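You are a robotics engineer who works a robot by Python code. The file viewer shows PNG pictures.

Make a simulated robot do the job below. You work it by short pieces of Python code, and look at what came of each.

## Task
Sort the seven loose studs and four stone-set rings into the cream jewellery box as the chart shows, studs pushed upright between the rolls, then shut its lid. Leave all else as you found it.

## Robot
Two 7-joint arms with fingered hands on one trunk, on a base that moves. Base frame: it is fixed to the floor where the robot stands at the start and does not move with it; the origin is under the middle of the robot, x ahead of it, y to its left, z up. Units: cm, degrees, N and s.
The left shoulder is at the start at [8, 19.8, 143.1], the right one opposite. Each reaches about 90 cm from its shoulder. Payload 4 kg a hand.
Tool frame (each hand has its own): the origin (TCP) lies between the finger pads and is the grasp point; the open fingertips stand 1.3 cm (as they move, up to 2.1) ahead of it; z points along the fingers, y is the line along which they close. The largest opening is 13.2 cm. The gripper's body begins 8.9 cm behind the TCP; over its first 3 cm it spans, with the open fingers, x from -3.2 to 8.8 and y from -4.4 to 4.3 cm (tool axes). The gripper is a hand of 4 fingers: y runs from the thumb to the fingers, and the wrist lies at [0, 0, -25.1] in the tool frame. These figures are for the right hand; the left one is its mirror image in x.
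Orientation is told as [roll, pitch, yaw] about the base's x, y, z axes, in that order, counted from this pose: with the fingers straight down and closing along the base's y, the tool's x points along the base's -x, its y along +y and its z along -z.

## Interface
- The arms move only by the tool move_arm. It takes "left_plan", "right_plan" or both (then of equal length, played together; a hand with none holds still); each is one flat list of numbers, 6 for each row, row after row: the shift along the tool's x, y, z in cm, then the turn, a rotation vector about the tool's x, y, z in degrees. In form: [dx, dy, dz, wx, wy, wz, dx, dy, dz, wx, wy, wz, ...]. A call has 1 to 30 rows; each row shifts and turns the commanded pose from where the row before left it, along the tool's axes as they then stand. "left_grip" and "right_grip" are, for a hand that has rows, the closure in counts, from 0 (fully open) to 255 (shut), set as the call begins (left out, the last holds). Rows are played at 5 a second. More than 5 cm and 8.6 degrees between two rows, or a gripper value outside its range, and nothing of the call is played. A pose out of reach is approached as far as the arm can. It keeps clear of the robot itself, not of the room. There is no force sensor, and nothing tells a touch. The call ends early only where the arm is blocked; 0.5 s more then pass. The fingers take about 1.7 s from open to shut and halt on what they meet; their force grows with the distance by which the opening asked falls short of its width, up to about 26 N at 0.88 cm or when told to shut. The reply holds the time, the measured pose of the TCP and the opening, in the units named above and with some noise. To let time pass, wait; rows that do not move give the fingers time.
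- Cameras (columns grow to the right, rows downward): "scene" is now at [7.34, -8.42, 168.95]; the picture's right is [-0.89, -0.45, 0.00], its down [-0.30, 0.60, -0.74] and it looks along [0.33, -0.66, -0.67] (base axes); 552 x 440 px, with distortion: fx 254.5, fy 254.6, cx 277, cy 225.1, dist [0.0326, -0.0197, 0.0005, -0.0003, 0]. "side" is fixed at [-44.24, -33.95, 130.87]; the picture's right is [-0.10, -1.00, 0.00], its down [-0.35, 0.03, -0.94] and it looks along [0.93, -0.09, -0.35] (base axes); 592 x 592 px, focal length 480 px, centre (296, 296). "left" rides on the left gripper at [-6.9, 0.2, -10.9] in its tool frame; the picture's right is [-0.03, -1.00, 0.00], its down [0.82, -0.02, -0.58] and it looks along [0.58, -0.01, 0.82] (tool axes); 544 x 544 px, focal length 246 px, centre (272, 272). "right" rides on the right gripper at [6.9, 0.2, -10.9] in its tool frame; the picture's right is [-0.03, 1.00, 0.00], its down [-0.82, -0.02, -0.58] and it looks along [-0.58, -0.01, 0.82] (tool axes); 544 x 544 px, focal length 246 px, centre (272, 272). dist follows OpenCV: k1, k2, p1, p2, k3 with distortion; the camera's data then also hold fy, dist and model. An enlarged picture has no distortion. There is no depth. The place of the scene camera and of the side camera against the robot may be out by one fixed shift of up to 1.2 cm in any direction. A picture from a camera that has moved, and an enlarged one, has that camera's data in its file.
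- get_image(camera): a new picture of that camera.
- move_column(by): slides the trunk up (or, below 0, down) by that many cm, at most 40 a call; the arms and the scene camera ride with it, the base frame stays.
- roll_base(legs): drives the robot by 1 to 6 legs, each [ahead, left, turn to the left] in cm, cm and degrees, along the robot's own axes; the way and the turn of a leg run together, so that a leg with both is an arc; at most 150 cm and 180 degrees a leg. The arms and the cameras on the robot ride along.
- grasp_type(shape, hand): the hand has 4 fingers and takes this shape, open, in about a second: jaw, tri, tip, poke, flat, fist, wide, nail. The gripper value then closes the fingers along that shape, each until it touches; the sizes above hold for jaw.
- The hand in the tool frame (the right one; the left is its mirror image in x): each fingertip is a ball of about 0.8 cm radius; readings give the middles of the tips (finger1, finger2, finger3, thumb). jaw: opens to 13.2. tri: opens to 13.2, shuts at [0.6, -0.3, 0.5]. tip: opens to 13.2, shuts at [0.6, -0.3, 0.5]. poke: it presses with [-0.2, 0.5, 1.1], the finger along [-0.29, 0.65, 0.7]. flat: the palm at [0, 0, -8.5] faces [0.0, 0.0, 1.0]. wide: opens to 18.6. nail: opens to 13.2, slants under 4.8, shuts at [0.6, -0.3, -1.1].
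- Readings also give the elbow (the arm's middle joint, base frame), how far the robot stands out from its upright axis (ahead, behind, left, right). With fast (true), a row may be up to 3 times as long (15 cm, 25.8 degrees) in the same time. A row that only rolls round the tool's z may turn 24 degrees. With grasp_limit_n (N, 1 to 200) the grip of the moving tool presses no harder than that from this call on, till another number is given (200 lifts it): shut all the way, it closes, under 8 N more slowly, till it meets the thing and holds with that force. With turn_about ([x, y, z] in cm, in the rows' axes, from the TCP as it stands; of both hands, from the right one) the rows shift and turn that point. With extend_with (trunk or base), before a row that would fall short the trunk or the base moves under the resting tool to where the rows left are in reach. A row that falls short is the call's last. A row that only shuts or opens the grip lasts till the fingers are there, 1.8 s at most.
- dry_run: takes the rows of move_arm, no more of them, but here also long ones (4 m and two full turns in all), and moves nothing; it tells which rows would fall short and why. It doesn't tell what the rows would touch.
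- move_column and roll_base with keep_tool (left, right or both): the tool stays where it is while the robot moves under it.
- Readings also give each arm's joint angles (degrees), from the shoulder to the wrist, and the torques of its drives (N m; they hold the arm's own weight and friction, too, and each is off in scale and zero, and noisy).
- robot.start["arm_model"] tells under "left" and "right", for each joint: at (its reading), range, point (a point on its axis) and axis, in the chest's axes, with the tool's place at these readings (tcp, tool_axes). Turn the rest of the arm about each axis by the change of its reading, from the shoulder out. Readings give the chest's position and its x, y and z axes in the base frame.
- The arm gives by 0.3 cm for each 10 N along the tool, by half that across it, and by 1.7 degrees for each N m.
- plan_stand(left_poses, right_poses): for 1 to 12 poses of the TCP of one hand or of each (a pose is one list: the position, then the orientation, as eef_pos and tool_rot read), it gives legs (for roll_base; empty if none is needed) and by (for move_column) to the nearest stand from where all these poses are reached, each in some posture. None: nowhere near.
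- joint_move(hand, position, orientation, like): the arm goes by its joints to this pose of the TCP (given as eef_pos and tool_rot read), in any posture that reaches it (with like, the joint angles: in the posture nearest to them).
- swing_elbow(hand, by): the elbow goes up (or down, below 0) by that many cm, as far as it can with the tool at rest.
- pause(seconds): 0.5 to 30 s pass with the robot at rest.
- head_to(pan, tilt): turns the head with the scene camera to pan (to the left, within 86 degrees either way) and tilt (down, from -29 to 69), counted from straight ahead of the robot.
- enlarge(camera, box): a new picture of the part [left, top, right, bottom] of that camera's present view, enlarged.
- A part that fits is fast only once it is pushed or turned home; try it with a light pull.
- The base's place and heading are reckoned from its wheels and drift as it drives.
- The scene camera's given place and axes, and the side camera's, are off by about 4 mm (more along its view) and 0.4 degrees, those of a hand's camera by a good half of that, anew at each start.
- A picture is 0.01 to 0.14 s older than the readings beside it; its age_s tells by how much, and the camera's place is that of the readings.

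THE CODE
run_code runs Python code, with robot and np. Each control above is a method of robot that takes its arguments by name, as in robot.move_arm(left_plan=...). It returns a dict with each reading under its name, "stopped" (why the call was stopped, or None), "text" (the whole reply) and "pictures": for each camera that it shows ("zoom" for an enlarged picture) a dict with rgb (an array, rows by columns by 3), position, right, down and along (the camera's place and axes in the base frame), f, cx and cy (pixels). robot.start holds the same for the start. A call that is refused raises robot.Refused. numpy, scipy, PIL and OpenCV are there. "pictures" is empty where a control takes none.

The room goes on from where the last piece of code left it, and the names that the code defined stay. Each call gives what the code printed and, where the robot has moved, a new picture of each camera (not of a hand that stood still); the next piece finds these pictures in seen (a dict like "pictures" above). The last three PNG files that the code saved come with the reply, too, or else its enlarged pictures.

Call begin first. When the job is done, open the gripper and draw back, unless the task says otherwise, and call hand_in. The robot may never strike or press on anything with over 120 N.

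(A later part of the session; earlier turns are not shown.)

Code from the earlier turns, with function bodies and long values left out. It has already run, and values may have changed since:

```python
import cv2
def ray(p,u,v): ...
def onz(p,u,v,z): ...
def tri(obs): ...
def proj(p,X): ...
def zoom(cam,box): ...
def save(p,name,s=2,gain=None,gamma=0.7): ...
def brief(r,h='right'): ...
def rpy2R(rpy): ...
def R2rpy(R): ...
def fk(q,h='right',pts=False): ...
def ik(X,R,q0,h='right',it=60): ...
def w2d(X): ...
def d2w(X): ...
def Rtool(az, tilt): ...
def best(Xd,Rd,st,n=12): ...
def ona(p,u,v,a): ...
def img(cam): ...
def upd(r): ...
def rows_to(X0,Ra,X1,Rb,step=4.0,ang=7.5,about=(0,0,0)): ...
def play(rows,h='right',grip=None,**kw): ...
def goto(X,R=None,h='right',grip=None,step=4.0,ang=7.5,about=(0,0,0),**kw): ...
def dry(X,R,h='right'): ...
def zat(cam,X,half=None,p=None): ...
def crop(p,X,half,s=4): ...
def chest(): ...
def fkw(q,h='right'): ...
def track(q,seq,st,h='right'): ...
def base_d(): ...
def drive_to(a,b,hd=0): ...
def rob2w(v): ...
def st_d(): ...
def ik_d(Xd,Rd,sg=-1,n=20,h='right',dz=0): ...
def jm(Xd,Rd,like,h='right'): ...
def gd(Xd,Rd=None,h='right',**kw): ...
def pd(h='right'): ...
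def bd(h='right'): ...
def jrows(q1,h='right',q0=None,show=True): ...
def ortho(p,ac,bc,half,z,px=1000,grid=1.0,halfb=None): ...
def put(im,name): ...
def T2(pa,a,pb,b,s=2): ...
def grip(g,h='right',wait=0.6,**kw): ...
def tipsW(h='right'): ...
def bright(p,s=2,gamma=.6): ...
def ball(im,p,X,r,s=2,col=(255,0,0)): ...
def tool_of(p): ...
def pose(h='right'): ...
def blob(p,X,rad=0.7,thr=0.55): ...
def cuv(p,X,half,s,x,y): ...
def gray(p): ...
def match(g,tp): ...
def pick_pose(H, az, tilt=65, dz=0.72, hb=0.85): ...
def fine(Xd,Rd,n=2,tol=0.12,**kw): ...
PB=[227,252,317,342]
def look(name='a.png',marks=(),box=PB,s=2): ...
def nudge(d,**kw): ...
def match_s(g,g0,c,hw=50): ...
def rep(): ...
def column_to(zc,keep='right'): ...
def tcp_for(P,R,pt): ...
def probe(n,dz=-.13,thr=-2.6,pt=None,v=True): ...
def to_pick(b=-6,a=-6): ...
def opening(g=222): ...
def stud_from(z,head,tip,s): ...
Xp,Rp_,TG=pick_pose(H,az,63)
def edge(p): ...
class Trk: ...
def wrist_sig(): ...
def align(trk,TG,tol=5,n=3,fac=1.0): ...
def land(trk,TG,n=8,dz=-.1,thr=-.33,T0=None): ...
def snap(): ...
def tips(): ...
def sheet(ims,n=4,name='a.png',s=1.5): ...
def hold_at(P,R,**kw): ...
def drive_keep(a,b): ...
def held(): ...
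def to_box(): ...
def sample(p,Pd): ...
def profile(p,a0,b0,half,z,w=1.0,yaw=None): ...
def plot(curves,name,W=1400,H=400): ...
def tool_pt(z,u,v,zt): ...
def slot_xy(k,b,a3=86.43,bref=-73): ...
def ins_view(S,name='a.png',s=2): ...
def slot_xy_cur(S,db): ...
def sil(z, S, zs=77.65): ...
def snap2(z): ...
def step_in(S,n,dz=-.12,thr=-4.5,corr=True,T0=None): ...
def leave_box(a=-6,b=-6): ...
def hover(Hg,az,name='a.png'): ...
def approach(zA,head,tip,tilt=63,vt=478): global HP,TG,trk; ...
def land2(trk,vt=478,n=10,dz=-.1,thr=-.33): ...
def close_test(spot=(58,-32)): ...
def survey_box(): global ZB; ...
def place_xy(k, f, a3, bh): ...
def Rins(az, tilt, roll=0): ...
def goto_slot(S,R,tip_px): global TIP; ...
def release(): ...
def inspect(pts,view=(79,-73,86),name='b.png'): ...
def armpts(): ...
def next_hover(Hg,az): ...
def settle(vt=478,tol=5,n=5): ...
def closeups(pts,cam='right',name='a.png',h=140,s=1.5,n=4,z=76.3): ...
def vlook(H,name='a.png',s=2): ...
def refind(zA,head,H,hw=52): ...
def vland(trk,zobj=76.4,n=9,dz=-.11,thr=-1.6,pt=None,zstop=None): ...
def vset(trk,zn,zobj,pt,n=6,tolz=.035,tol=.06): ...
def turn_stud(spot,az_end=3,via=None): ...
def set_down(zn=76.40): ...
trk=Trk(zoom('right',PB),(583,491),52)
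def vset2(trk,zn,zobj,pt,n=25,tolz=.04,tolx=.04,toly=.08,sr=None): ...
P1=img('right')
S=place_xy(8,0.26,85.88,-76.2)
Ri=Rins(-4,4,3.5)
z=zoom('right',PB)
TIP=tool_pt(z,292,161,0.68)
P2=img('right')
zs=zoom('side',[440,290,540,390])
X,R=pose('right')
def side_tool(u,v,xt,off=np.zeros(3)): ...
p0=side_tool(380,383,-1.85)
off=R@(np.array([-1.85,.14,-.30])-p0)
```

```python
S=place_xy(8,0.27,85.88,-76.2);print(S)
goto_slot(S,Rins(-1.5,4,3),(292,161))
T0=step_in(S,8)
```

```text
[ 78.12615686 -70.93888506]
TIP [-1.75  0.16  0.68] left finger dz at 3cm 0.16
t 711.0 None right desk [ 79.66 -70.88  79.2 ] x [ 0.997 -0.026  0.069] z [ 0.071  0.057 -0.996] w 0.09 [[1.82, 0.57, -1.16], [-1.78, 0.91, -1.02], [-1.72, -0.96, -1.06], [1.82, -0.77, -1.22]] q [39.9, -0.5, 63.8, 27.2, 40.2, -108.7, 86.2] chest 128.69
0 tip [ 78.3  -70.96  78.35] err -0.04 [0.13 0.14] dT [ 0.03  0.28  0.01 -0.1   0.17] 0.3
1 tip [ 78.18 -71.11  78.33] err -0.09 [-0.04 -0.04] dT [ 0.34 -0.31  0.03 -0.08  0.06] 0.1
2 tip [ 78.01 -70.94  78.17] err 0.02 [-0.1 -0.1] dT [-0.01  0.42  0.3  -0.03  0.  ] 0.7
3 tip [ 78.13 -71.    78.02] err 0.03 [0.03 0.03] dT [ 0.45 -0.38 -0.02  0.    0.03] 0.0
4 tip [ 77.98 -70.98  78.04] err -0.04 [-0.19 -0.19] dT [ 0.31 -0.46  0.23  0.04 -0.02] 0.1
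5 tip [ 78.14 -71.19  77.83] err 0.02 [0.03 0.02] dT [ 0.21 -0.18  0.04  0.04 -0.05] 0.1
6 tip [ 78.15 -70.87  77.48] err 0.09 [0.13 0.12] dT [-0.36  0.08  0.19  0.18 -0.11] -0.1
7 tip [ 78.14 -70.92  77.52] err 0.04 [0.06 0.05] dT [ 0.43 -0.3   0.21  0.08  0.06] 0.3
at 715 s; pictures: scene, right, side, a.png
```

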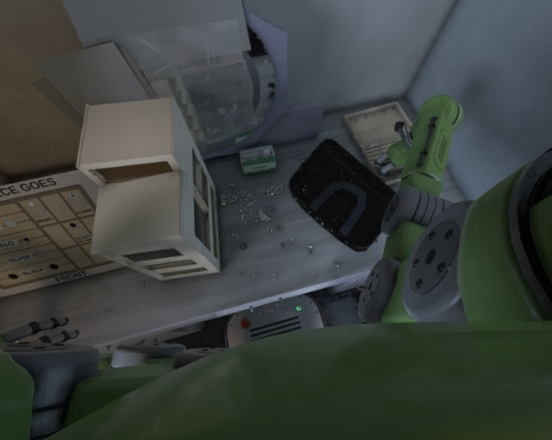

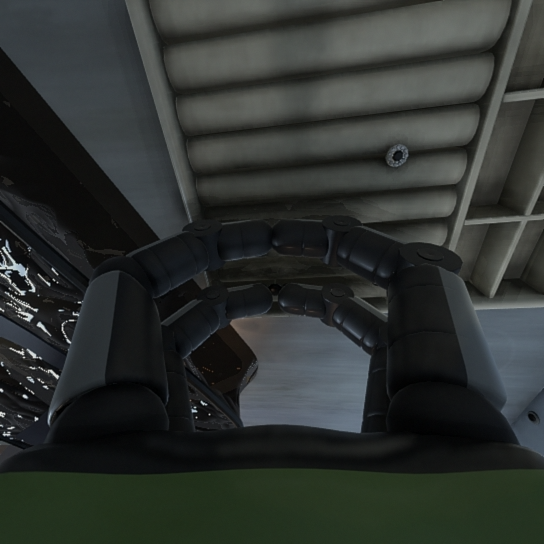

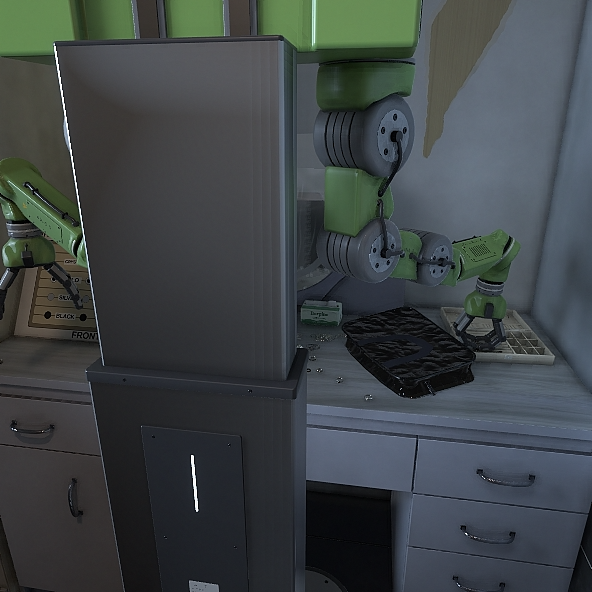

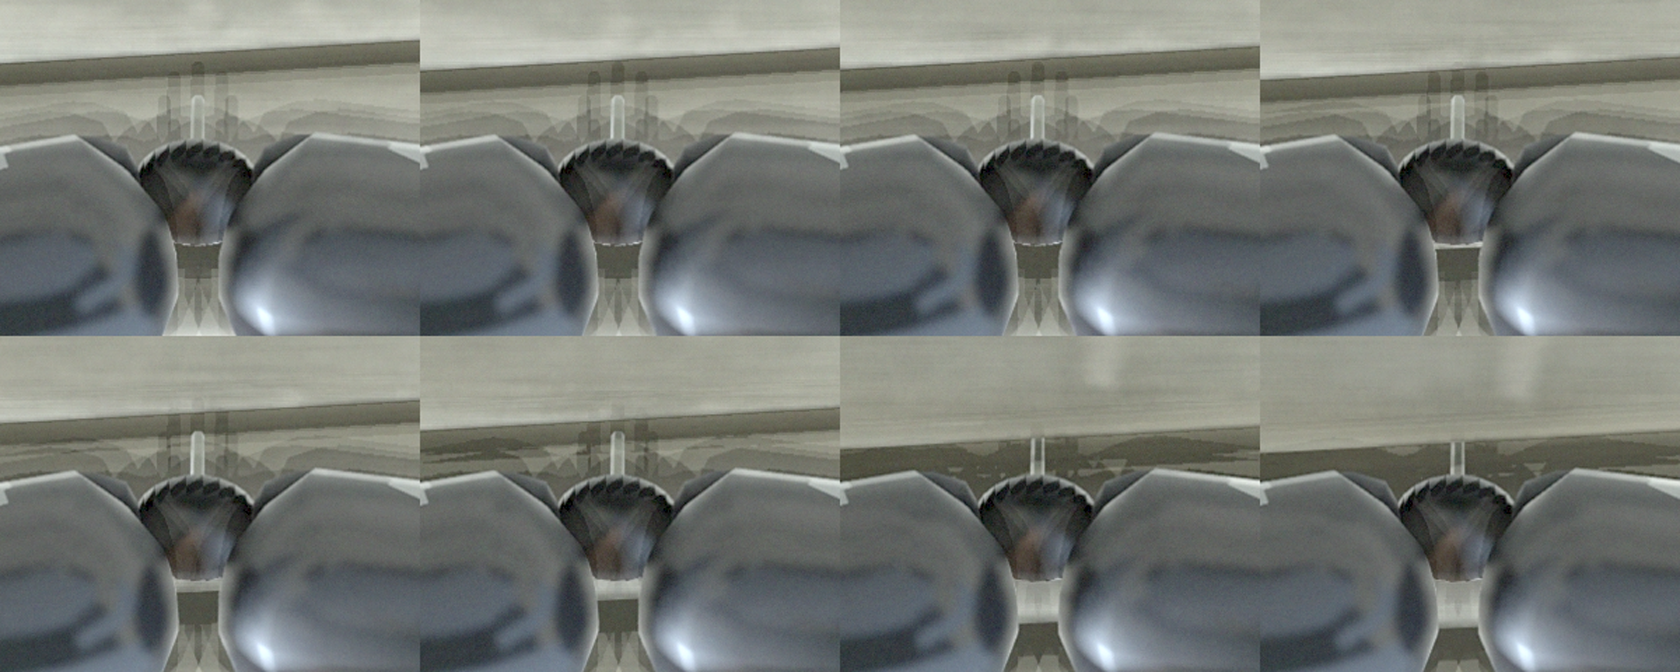

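```python
T0=step_in(S,8,dz=-.11,T0=T0,thr=-3.8);put(bright(zoom('side',[440,290,540,390]),1.6),'b.png')
```

```text
0 tip [ 78.19 -71.07  77.37] err 0.08 [0.14 0.14] dT [-0.06 -0.11  0.22  0.13 -0.03] 0.0
1 tip [ 77.98 -70.93  77.33] err 0.1 [-0.04 -0.04] dT [-0.56  0.04  0.13  0.01 -0.06] -0.4
2 tip [ 77.95 -70.91  77.  ] err 0.24 [0.06 0.06] dT [-0.22 -0.91 -0.45 -0.16 -0.13] -1.6
3 tip [ 78.   -71.06  76.98] err 0.18 [0.04 0.05] dT [-0.63 -1.92 -0.68 -0.13 -0.15] -3.2
4 tip [ 77.98 -71.07  76.98] err 0.19 [0.04 0.04] dT [-0.84 -1.98 -0.52 -0.02 -0.26] -3.3
5 tip [ 77.99 -71.08  76.95] err 0.19 [0.04 0.05] dT [-1.06 -2.56 -1.15 -0.16 -0.15] -4.8
at 717 s; pictures: scene, right, side, a.png, b.png
```

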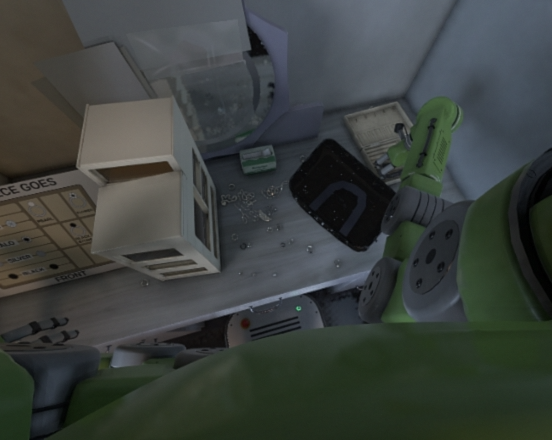

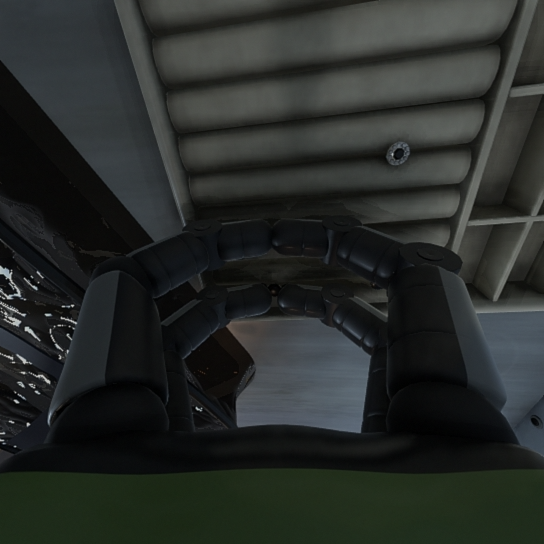

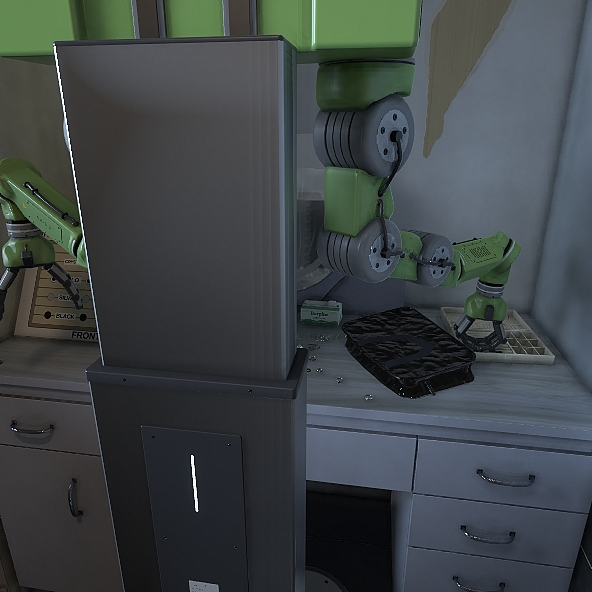

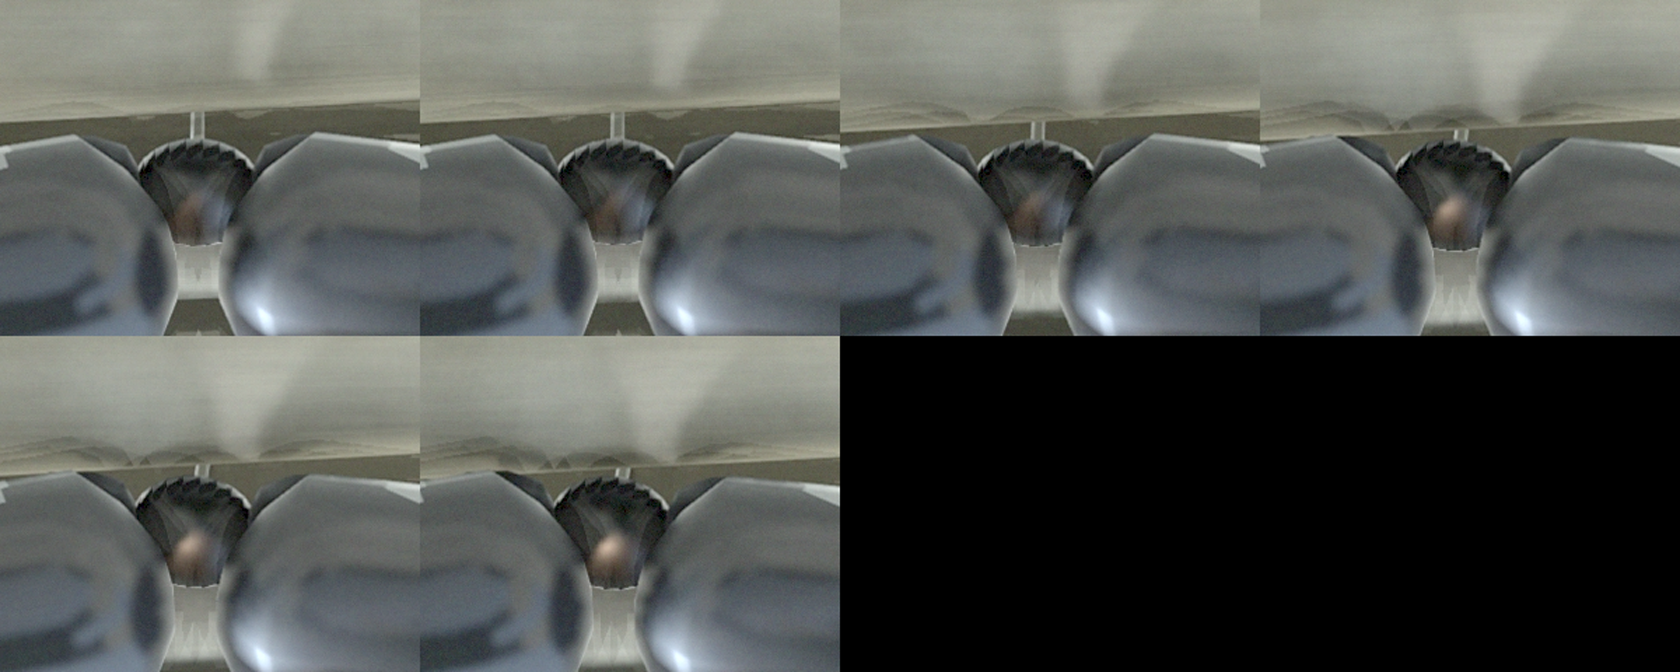

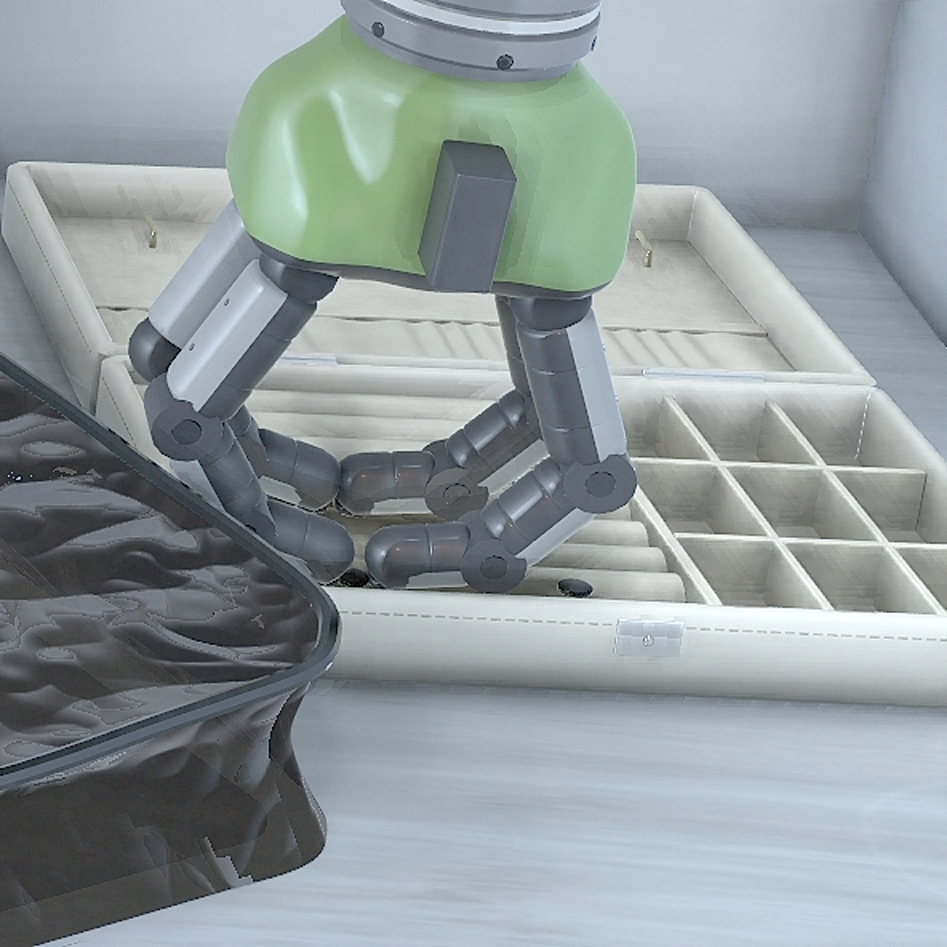

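```python
ims=release();sheet(ims,3,s=1.4)
X,R=pd();gd(X+[0,-1.5,3],R,step=1.5)
inspect([(78.12,-70.95),(78.45,-76.6),(81.1,-70.5)],view=(77,-74,88))
```

```text
view from [ 3.3 -8.4]
view from [2.5 5.8]
view from [-4.2 -9.5]
at 725 s; pictures: scene, right, side, a.png, b.png
```

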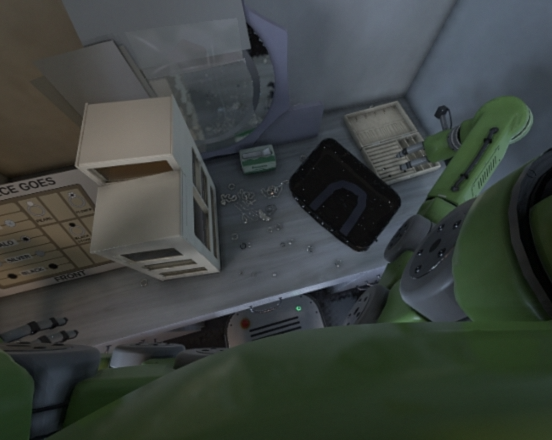

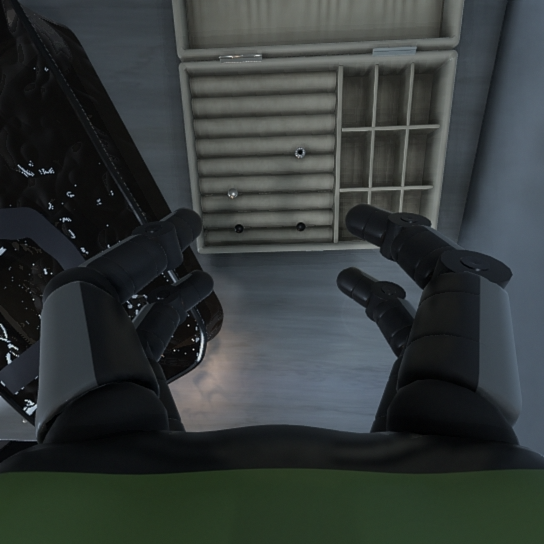

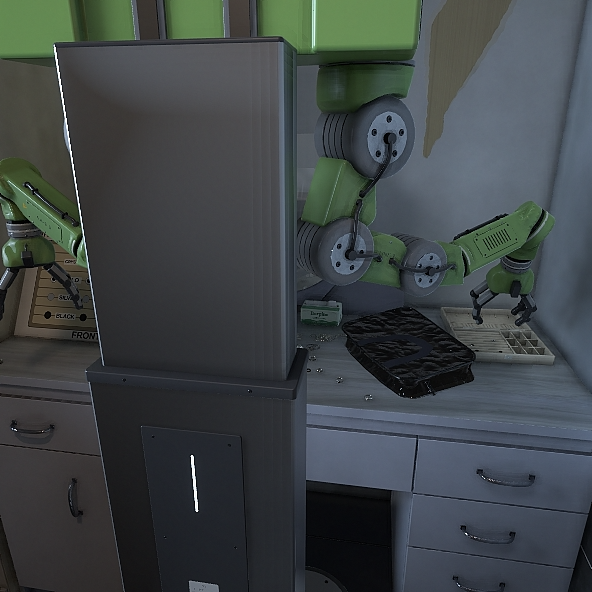

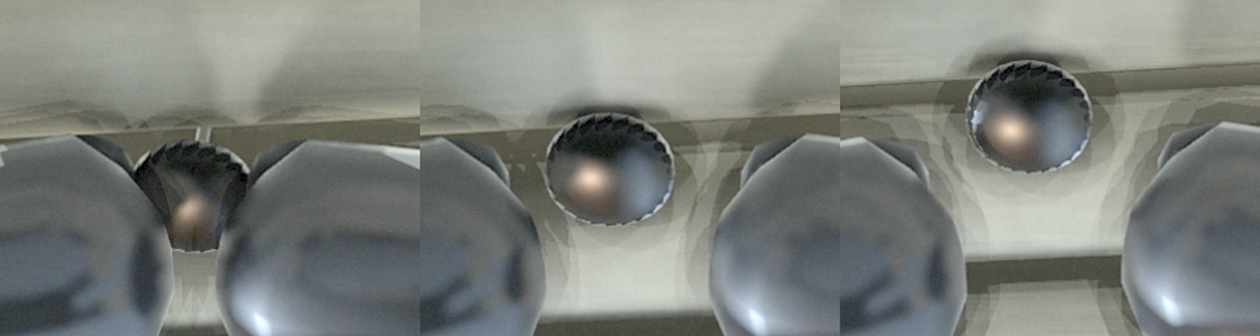

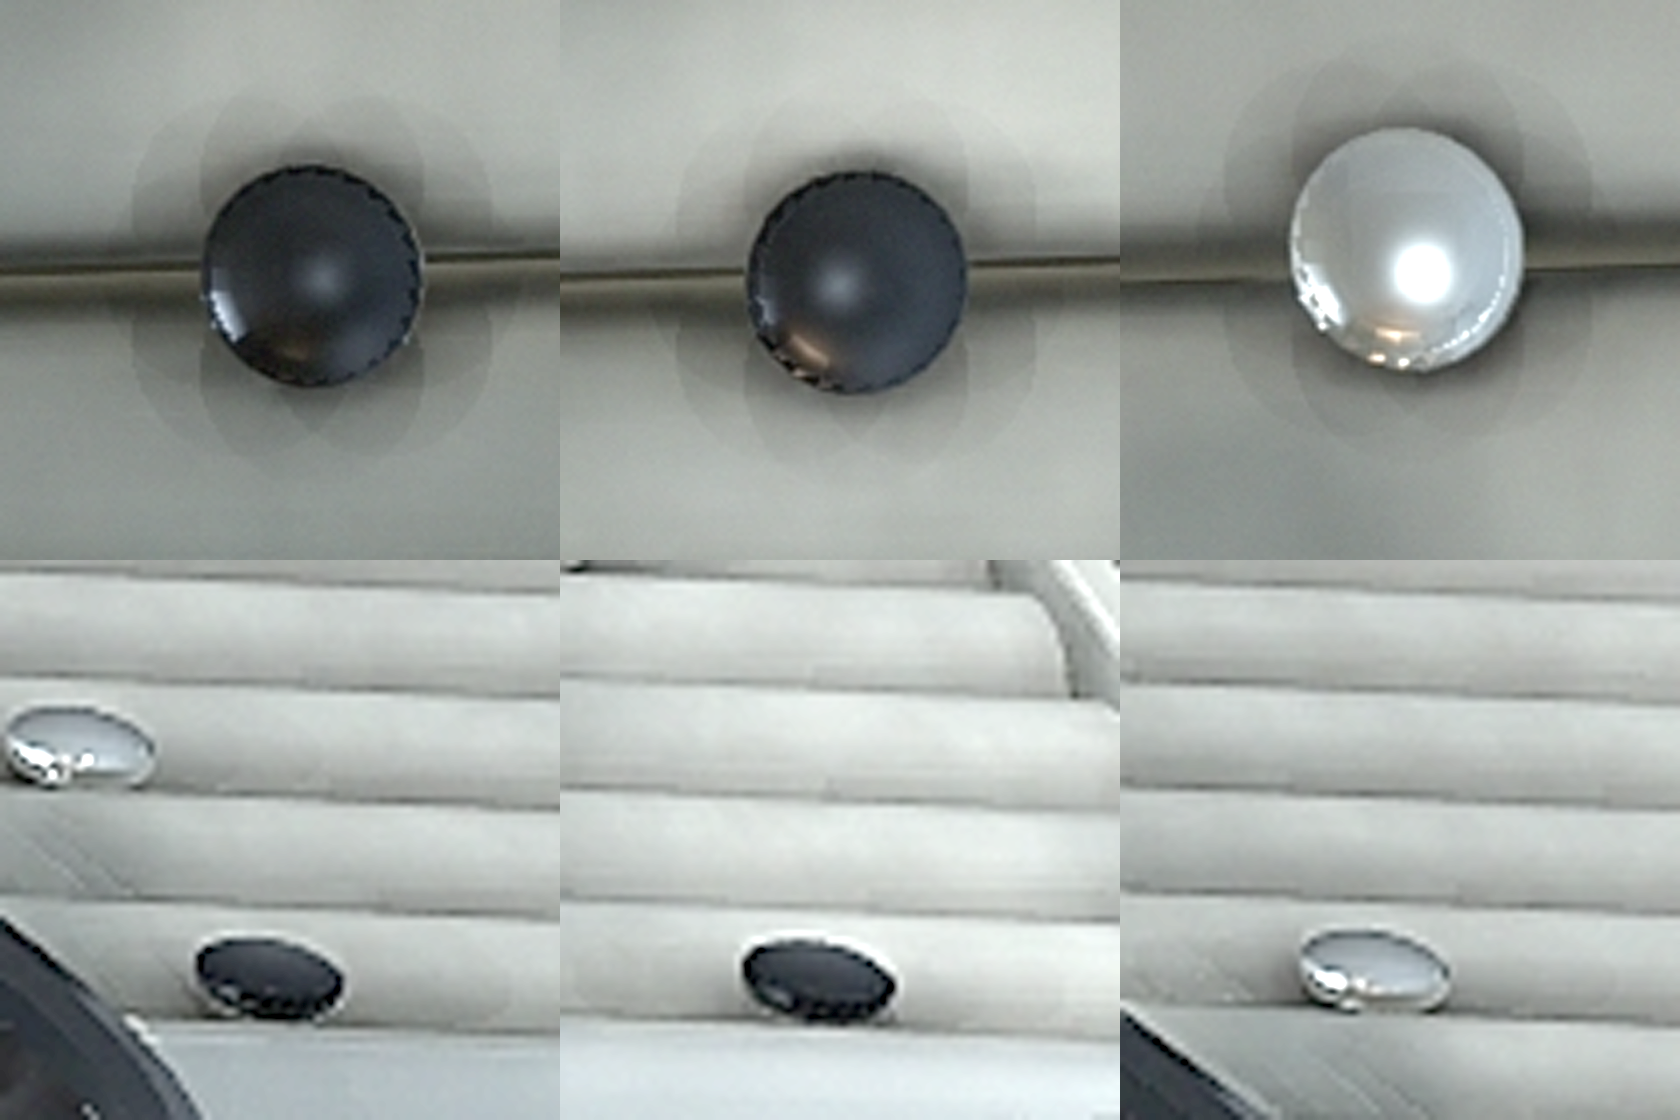

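```python
zA=next_hover((57.15,-26.5),3)
```

```text
base [ 24.13 -14.81] -0.1 None
base [-5.61 -6.1 ] -0.2 None
t 745.0 None right desk [ 55.85 -26.53  82.23] x [0.453 0.025 0.891] z [ 0.89   0.044 -0.454] w 1.63 [[1.87, 1.76, -1.13], [-1.8, 1.6, -1.16], [-1.8, -1.56, -1.1], [1.85, -1.71, -1.1]] q [3.4, -34.8, 58.0, 70.0, 20.5, -35.6, 86.4] chest 123.26
at 745 s; pictures: scene, right, left, side, a.png
```

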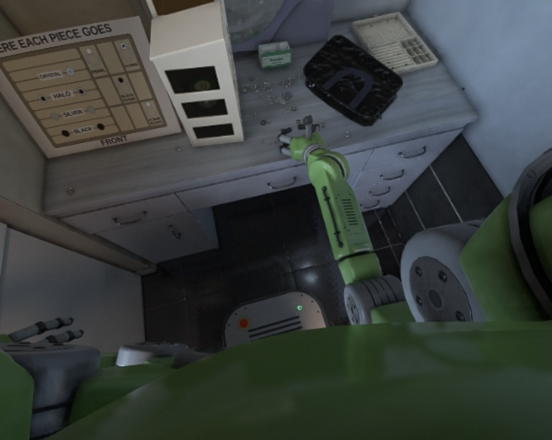

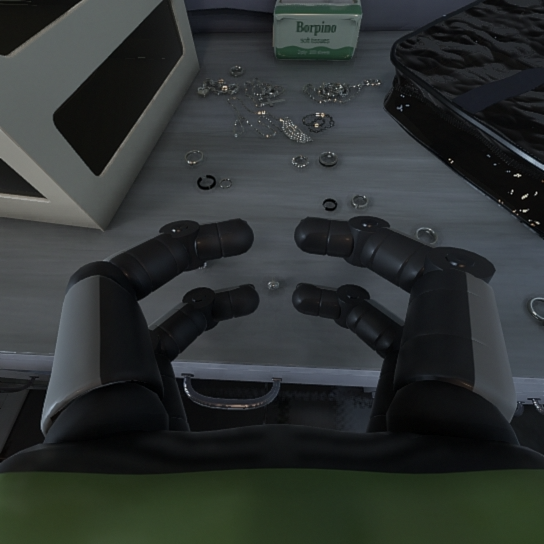

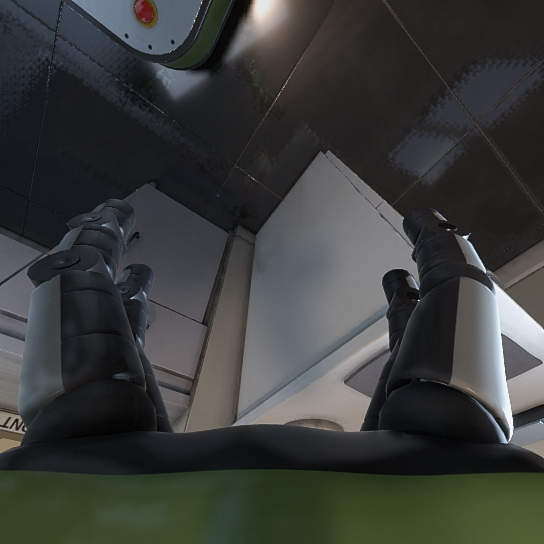

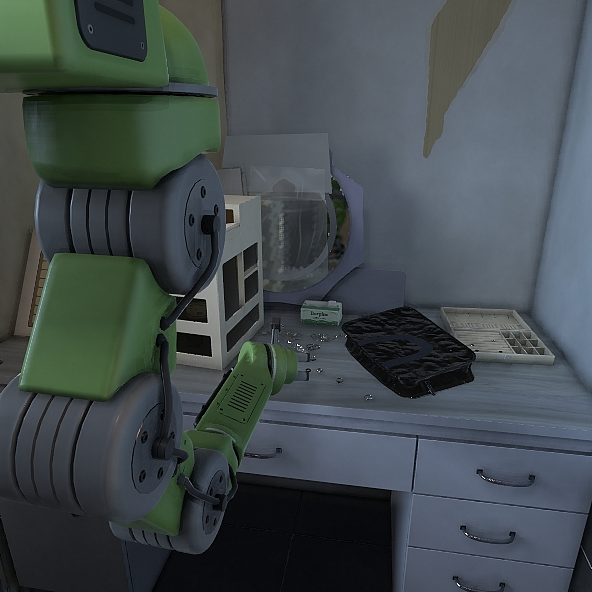

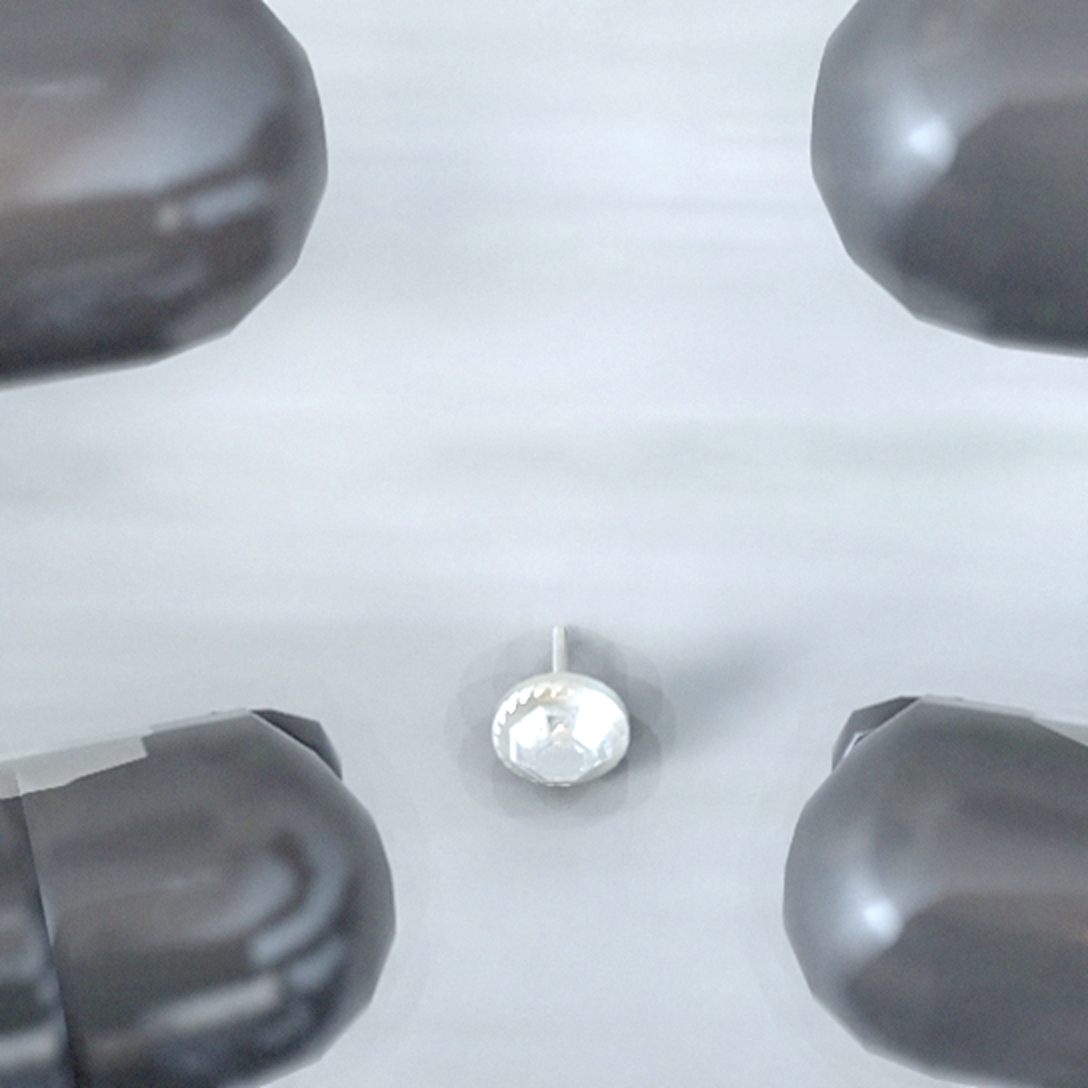

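```python
approach(zA,(561,729),(559,628));print(land2(trk));z,im=look(marks=[TG],s=1.5)
```

```text
head [ 57.06 -26.48  76.4 ] az 3.3 len 0.95
found [623. 529.] 0.79 expected 618 548
[ 56.54 -26.48  77.19] [614. 514.] 1.0 0.99 [ 0.34 -0.05  0.33  0.01  0.15]
[ 56.34 -26.54  77.14] [577. 501.] 1.016 0.97 [ 0.75 -0.17 -0.31 -0.04  0.05]
[ 56.32 -26.51  77.09] [585. 494.] 1.016 0.97 [-0.26  0.15 -0.05 -0.16 -0.03]
[ 56.45 -26.44  76.92] [590. 498.] 1.024 0.98 [ 0.71 -0.26 -0.18 -0.12  0.04]
[ 56.47 -26.44  76.85] [575. 501.] 1.032 0.96 [ 0.31 -0.08  0.14  0.02  0.01]
[ 56.57 -26.5   76.85] [589. 481.] 1.036 0.96 [-1.2  -1.63 -0.65 -0.1  -0.52]
True
at 751 s; pictures: scene, right, side, a.png
```

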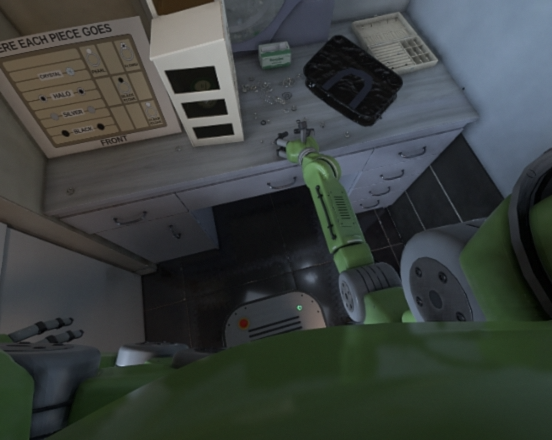

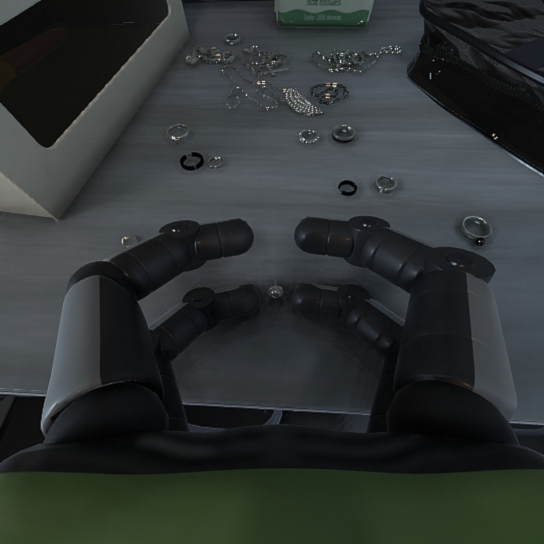

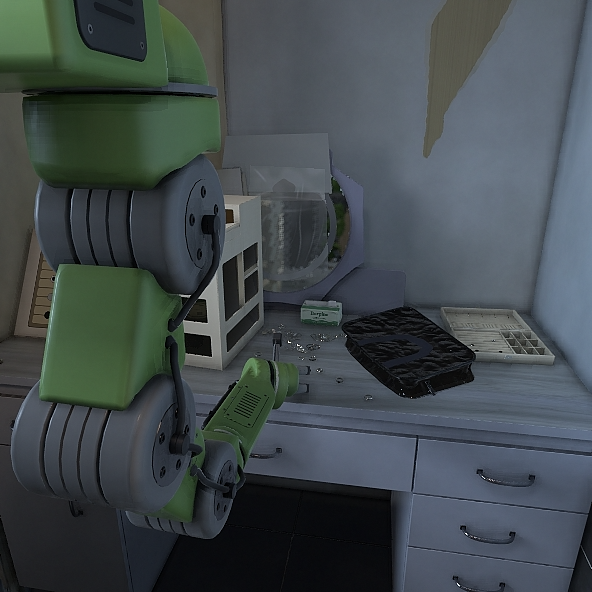

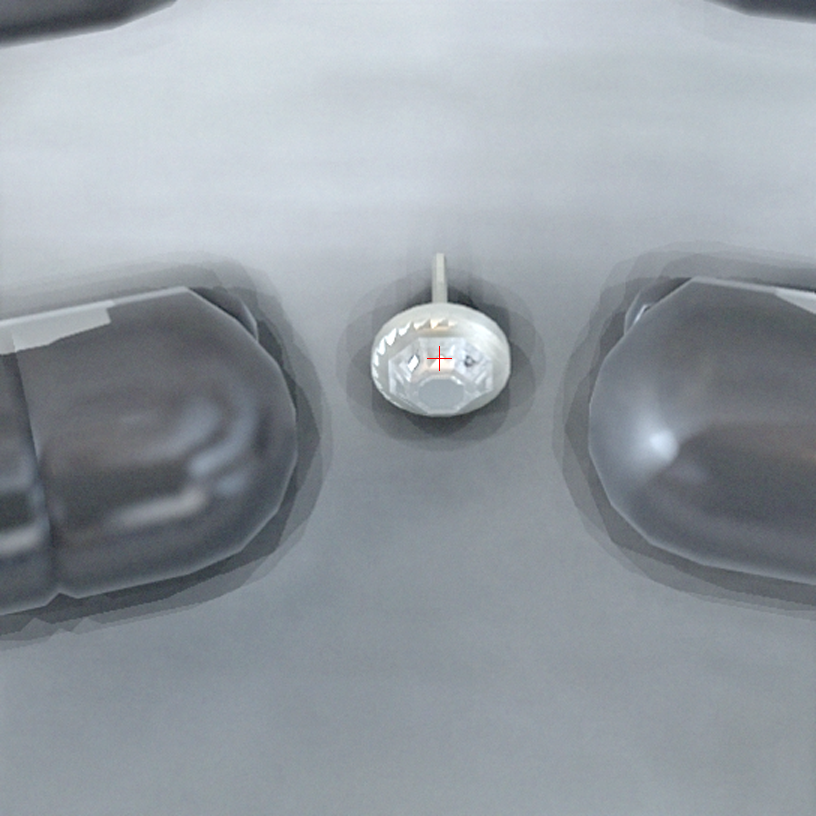

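```python
if settle(483,tol=8,n=3): close_test((57.5,-32))
```

```text
settle [589. 481.] 1.036 76.85 [ 5.47 12.28  4.3   0.16  0.44]
[[1.85, 0.53, -1.13], [-1.82, 0.98, -1.03], [-1.8, -0.84, -0.93], [1.84, -0.71, -1.1]]
[[1.78, 0.54, -1.08], [-1.82, 0.98, -1.03], [-1.8, -0.84, -0.93], [1.84, -0.71, -1.1]] True
at 764 s; pictures: scene, right, side, a.png
```

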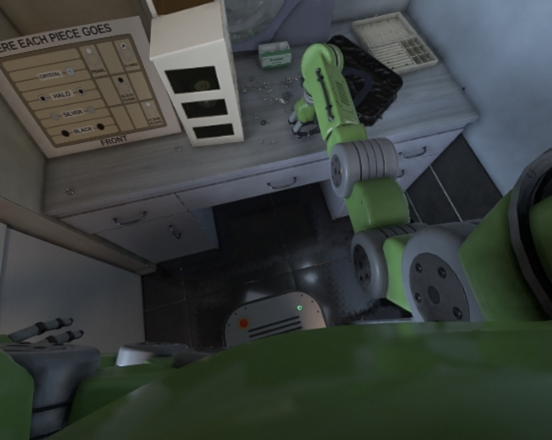

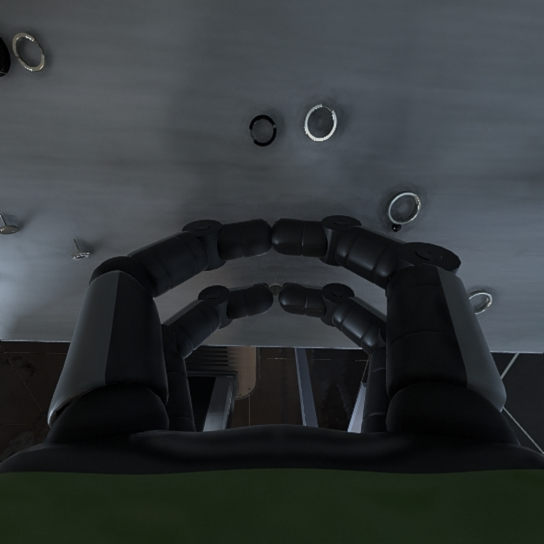

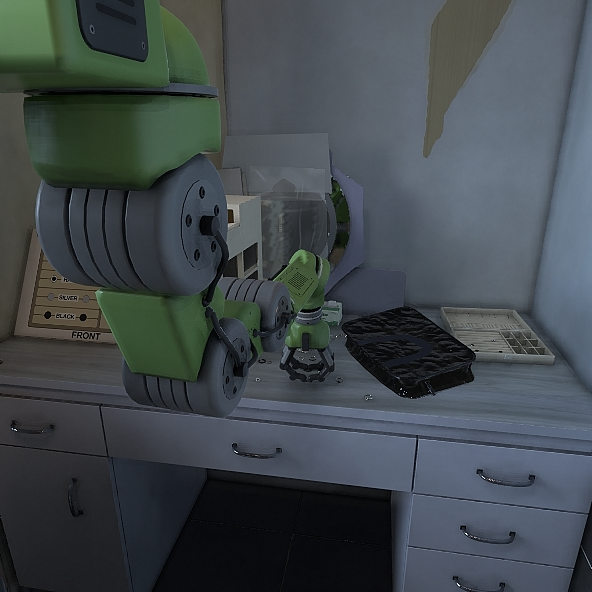

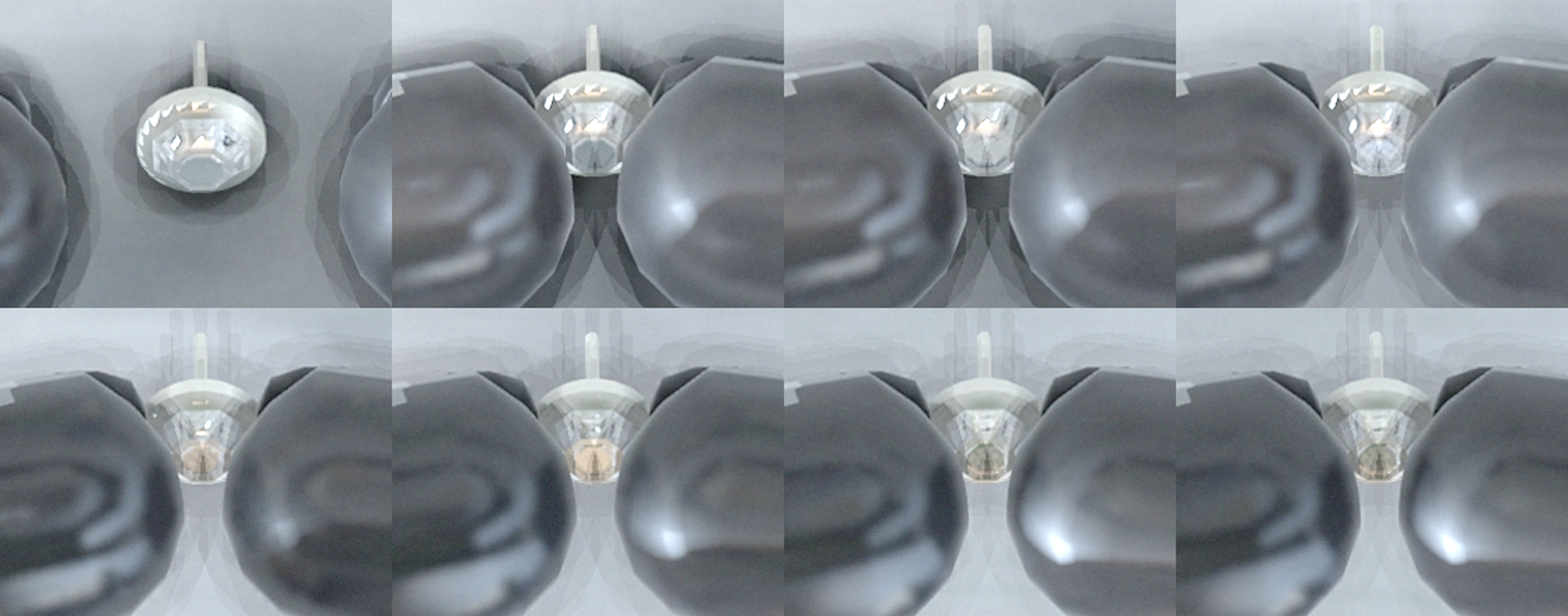

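```python
if to_box(): survey_box()
```

```text
base [ 3.91 -8.78] -0.2 None
base [ 24.53 -15.01] -0.2 None
base [ 33.64 -22.16] -0.2 None
t 782.3 None right desk [ 86.19 -72.16  84.81] x [0.977 0.053 0.205] z [ 0.204  0.014 -0.979] w 0.0 [[1.78, 0.54, -1.08], [-1.82, 0.98, -1.03], [-1.8, -0.84, -0.93], [1.84, -0.71, -1.1]] q [37.8, 8.6, 58.0, 20.3, 36.0, -93.3, 75.9] chest 134.81
slot phase at b=-71.5,-73.5: [85.91 86.02] cam a 86.93
at 785 s; pictures: scene, right, left, side, a.png, b.png
```

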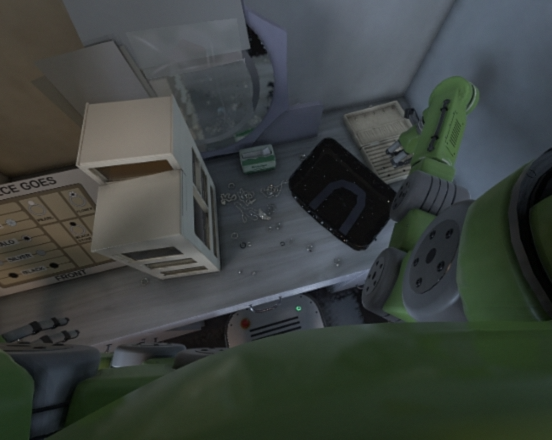

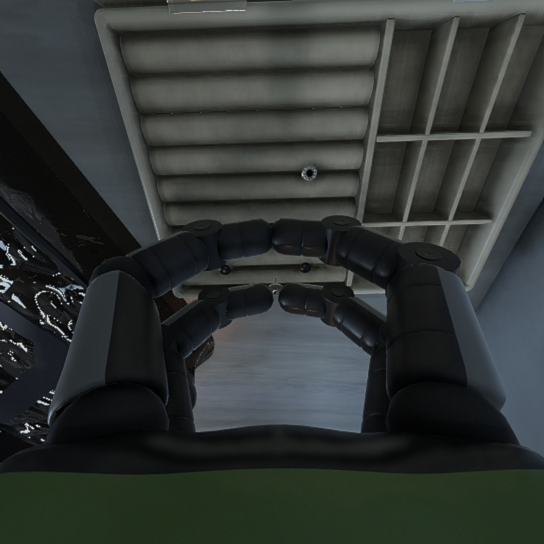

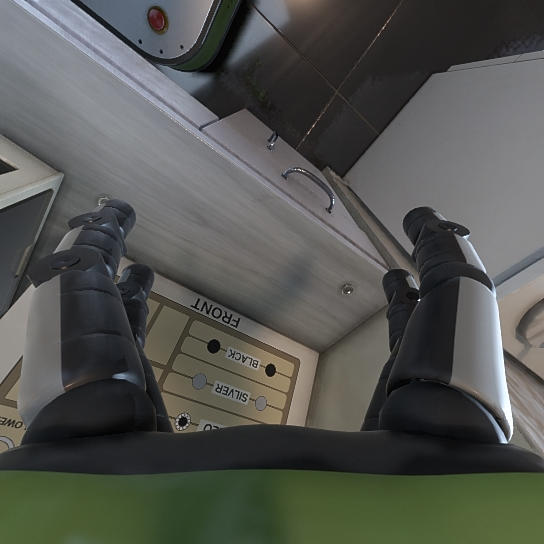

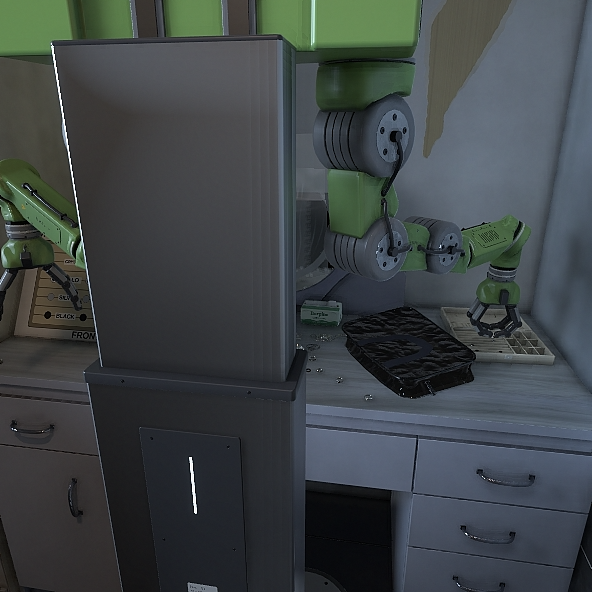

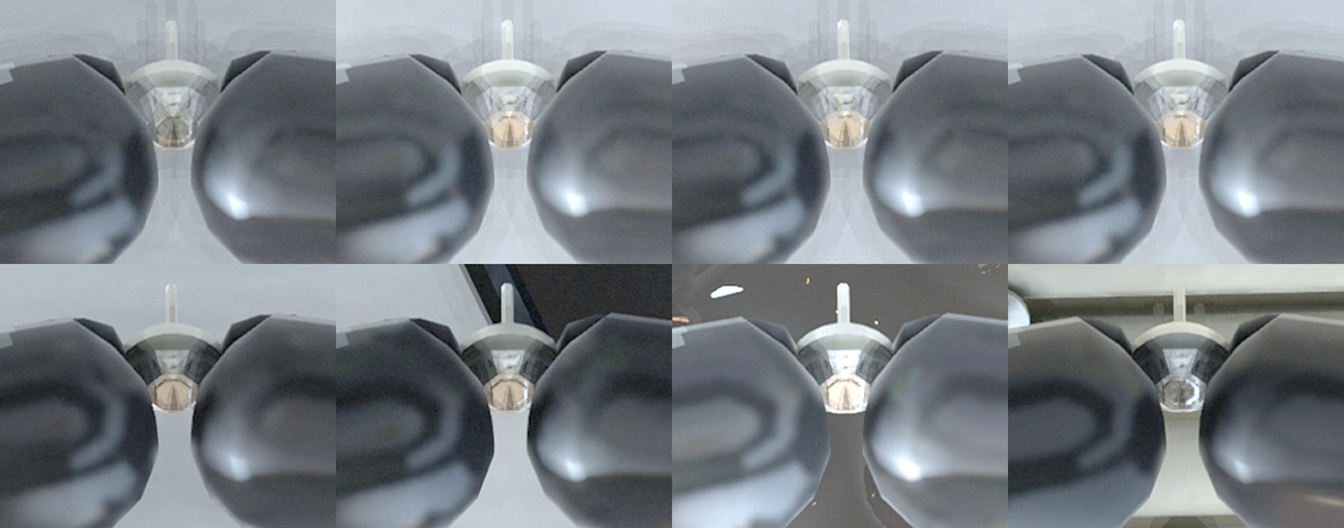

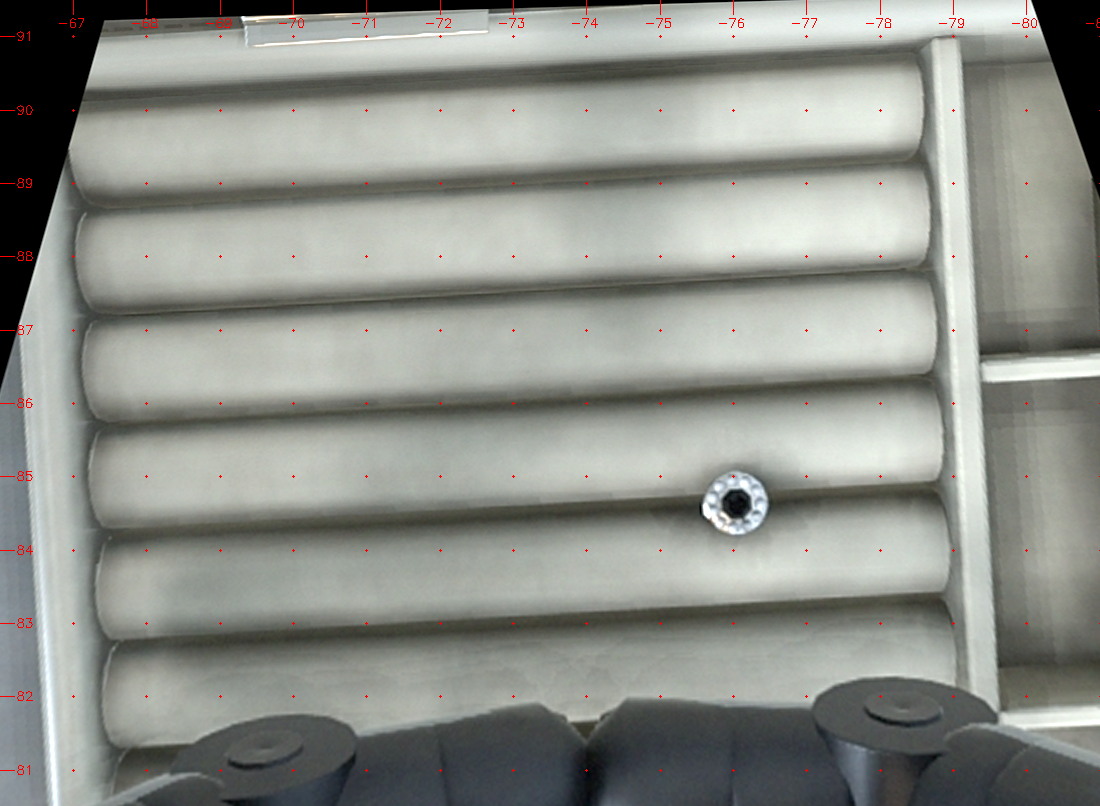

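```python
S=place_xy(2,0.76,85.99,-76.03);print(S)
column_to(124)
hold_at((83,-74,82),Rtool(3,2),step=1.5)
hold_at((84,-74,82),Rtool(93,2),ang=6);hold_at((85,-74.5,82),Rtool(183.3,3),ang=6);print(held())
goto_slot(S,Rins(183.3,4,2.5),(292.5,158))
z=zoom('right',PB);X,R=tool_of(z);im=bright(z,1.5)
for P,c in ((X+R@TIP,(255,0,0)),(d2w((*S,77.6)),(0,255,0))):
    u,v=proj(z,P)*1.5;cv2.drawMarker(im,(int(u),int(v)),c,cv2.MARKER_CROSS,24,1)
put(im,'a.png');print(sil(z,S), w2d(X+R@TIP))
```

```text
[ 87.68421914 -75.90010747]
True
TIP [-1.72  0.17  0.68] left finger dz at 3cm 0.13
t 797.0 None right desk [ 86.04 -76.12  79.21] x [-0.996 -0.058  0.068] z [-0.066 -0.048 -0.997] w 0.0 [[1.78, 0.54, -1.08], [-1.82, 0.98, -1.03], [-1.8, -0.84, -0.93], [1.84, -0.71, -1.1]] q [35.4, 34.4, 25.6, 35.9, 36.5, -120.2, -88.5] chest 124.07
(np.float64(-0.17970152699052733), [np.float64(-0.17970152699052733), np.float64(-0.17970152699052733)]) [ 87.69364594 -75.88746203  78.41046181]
at 797 s; pictures: scene, right, left, side, a.png
```

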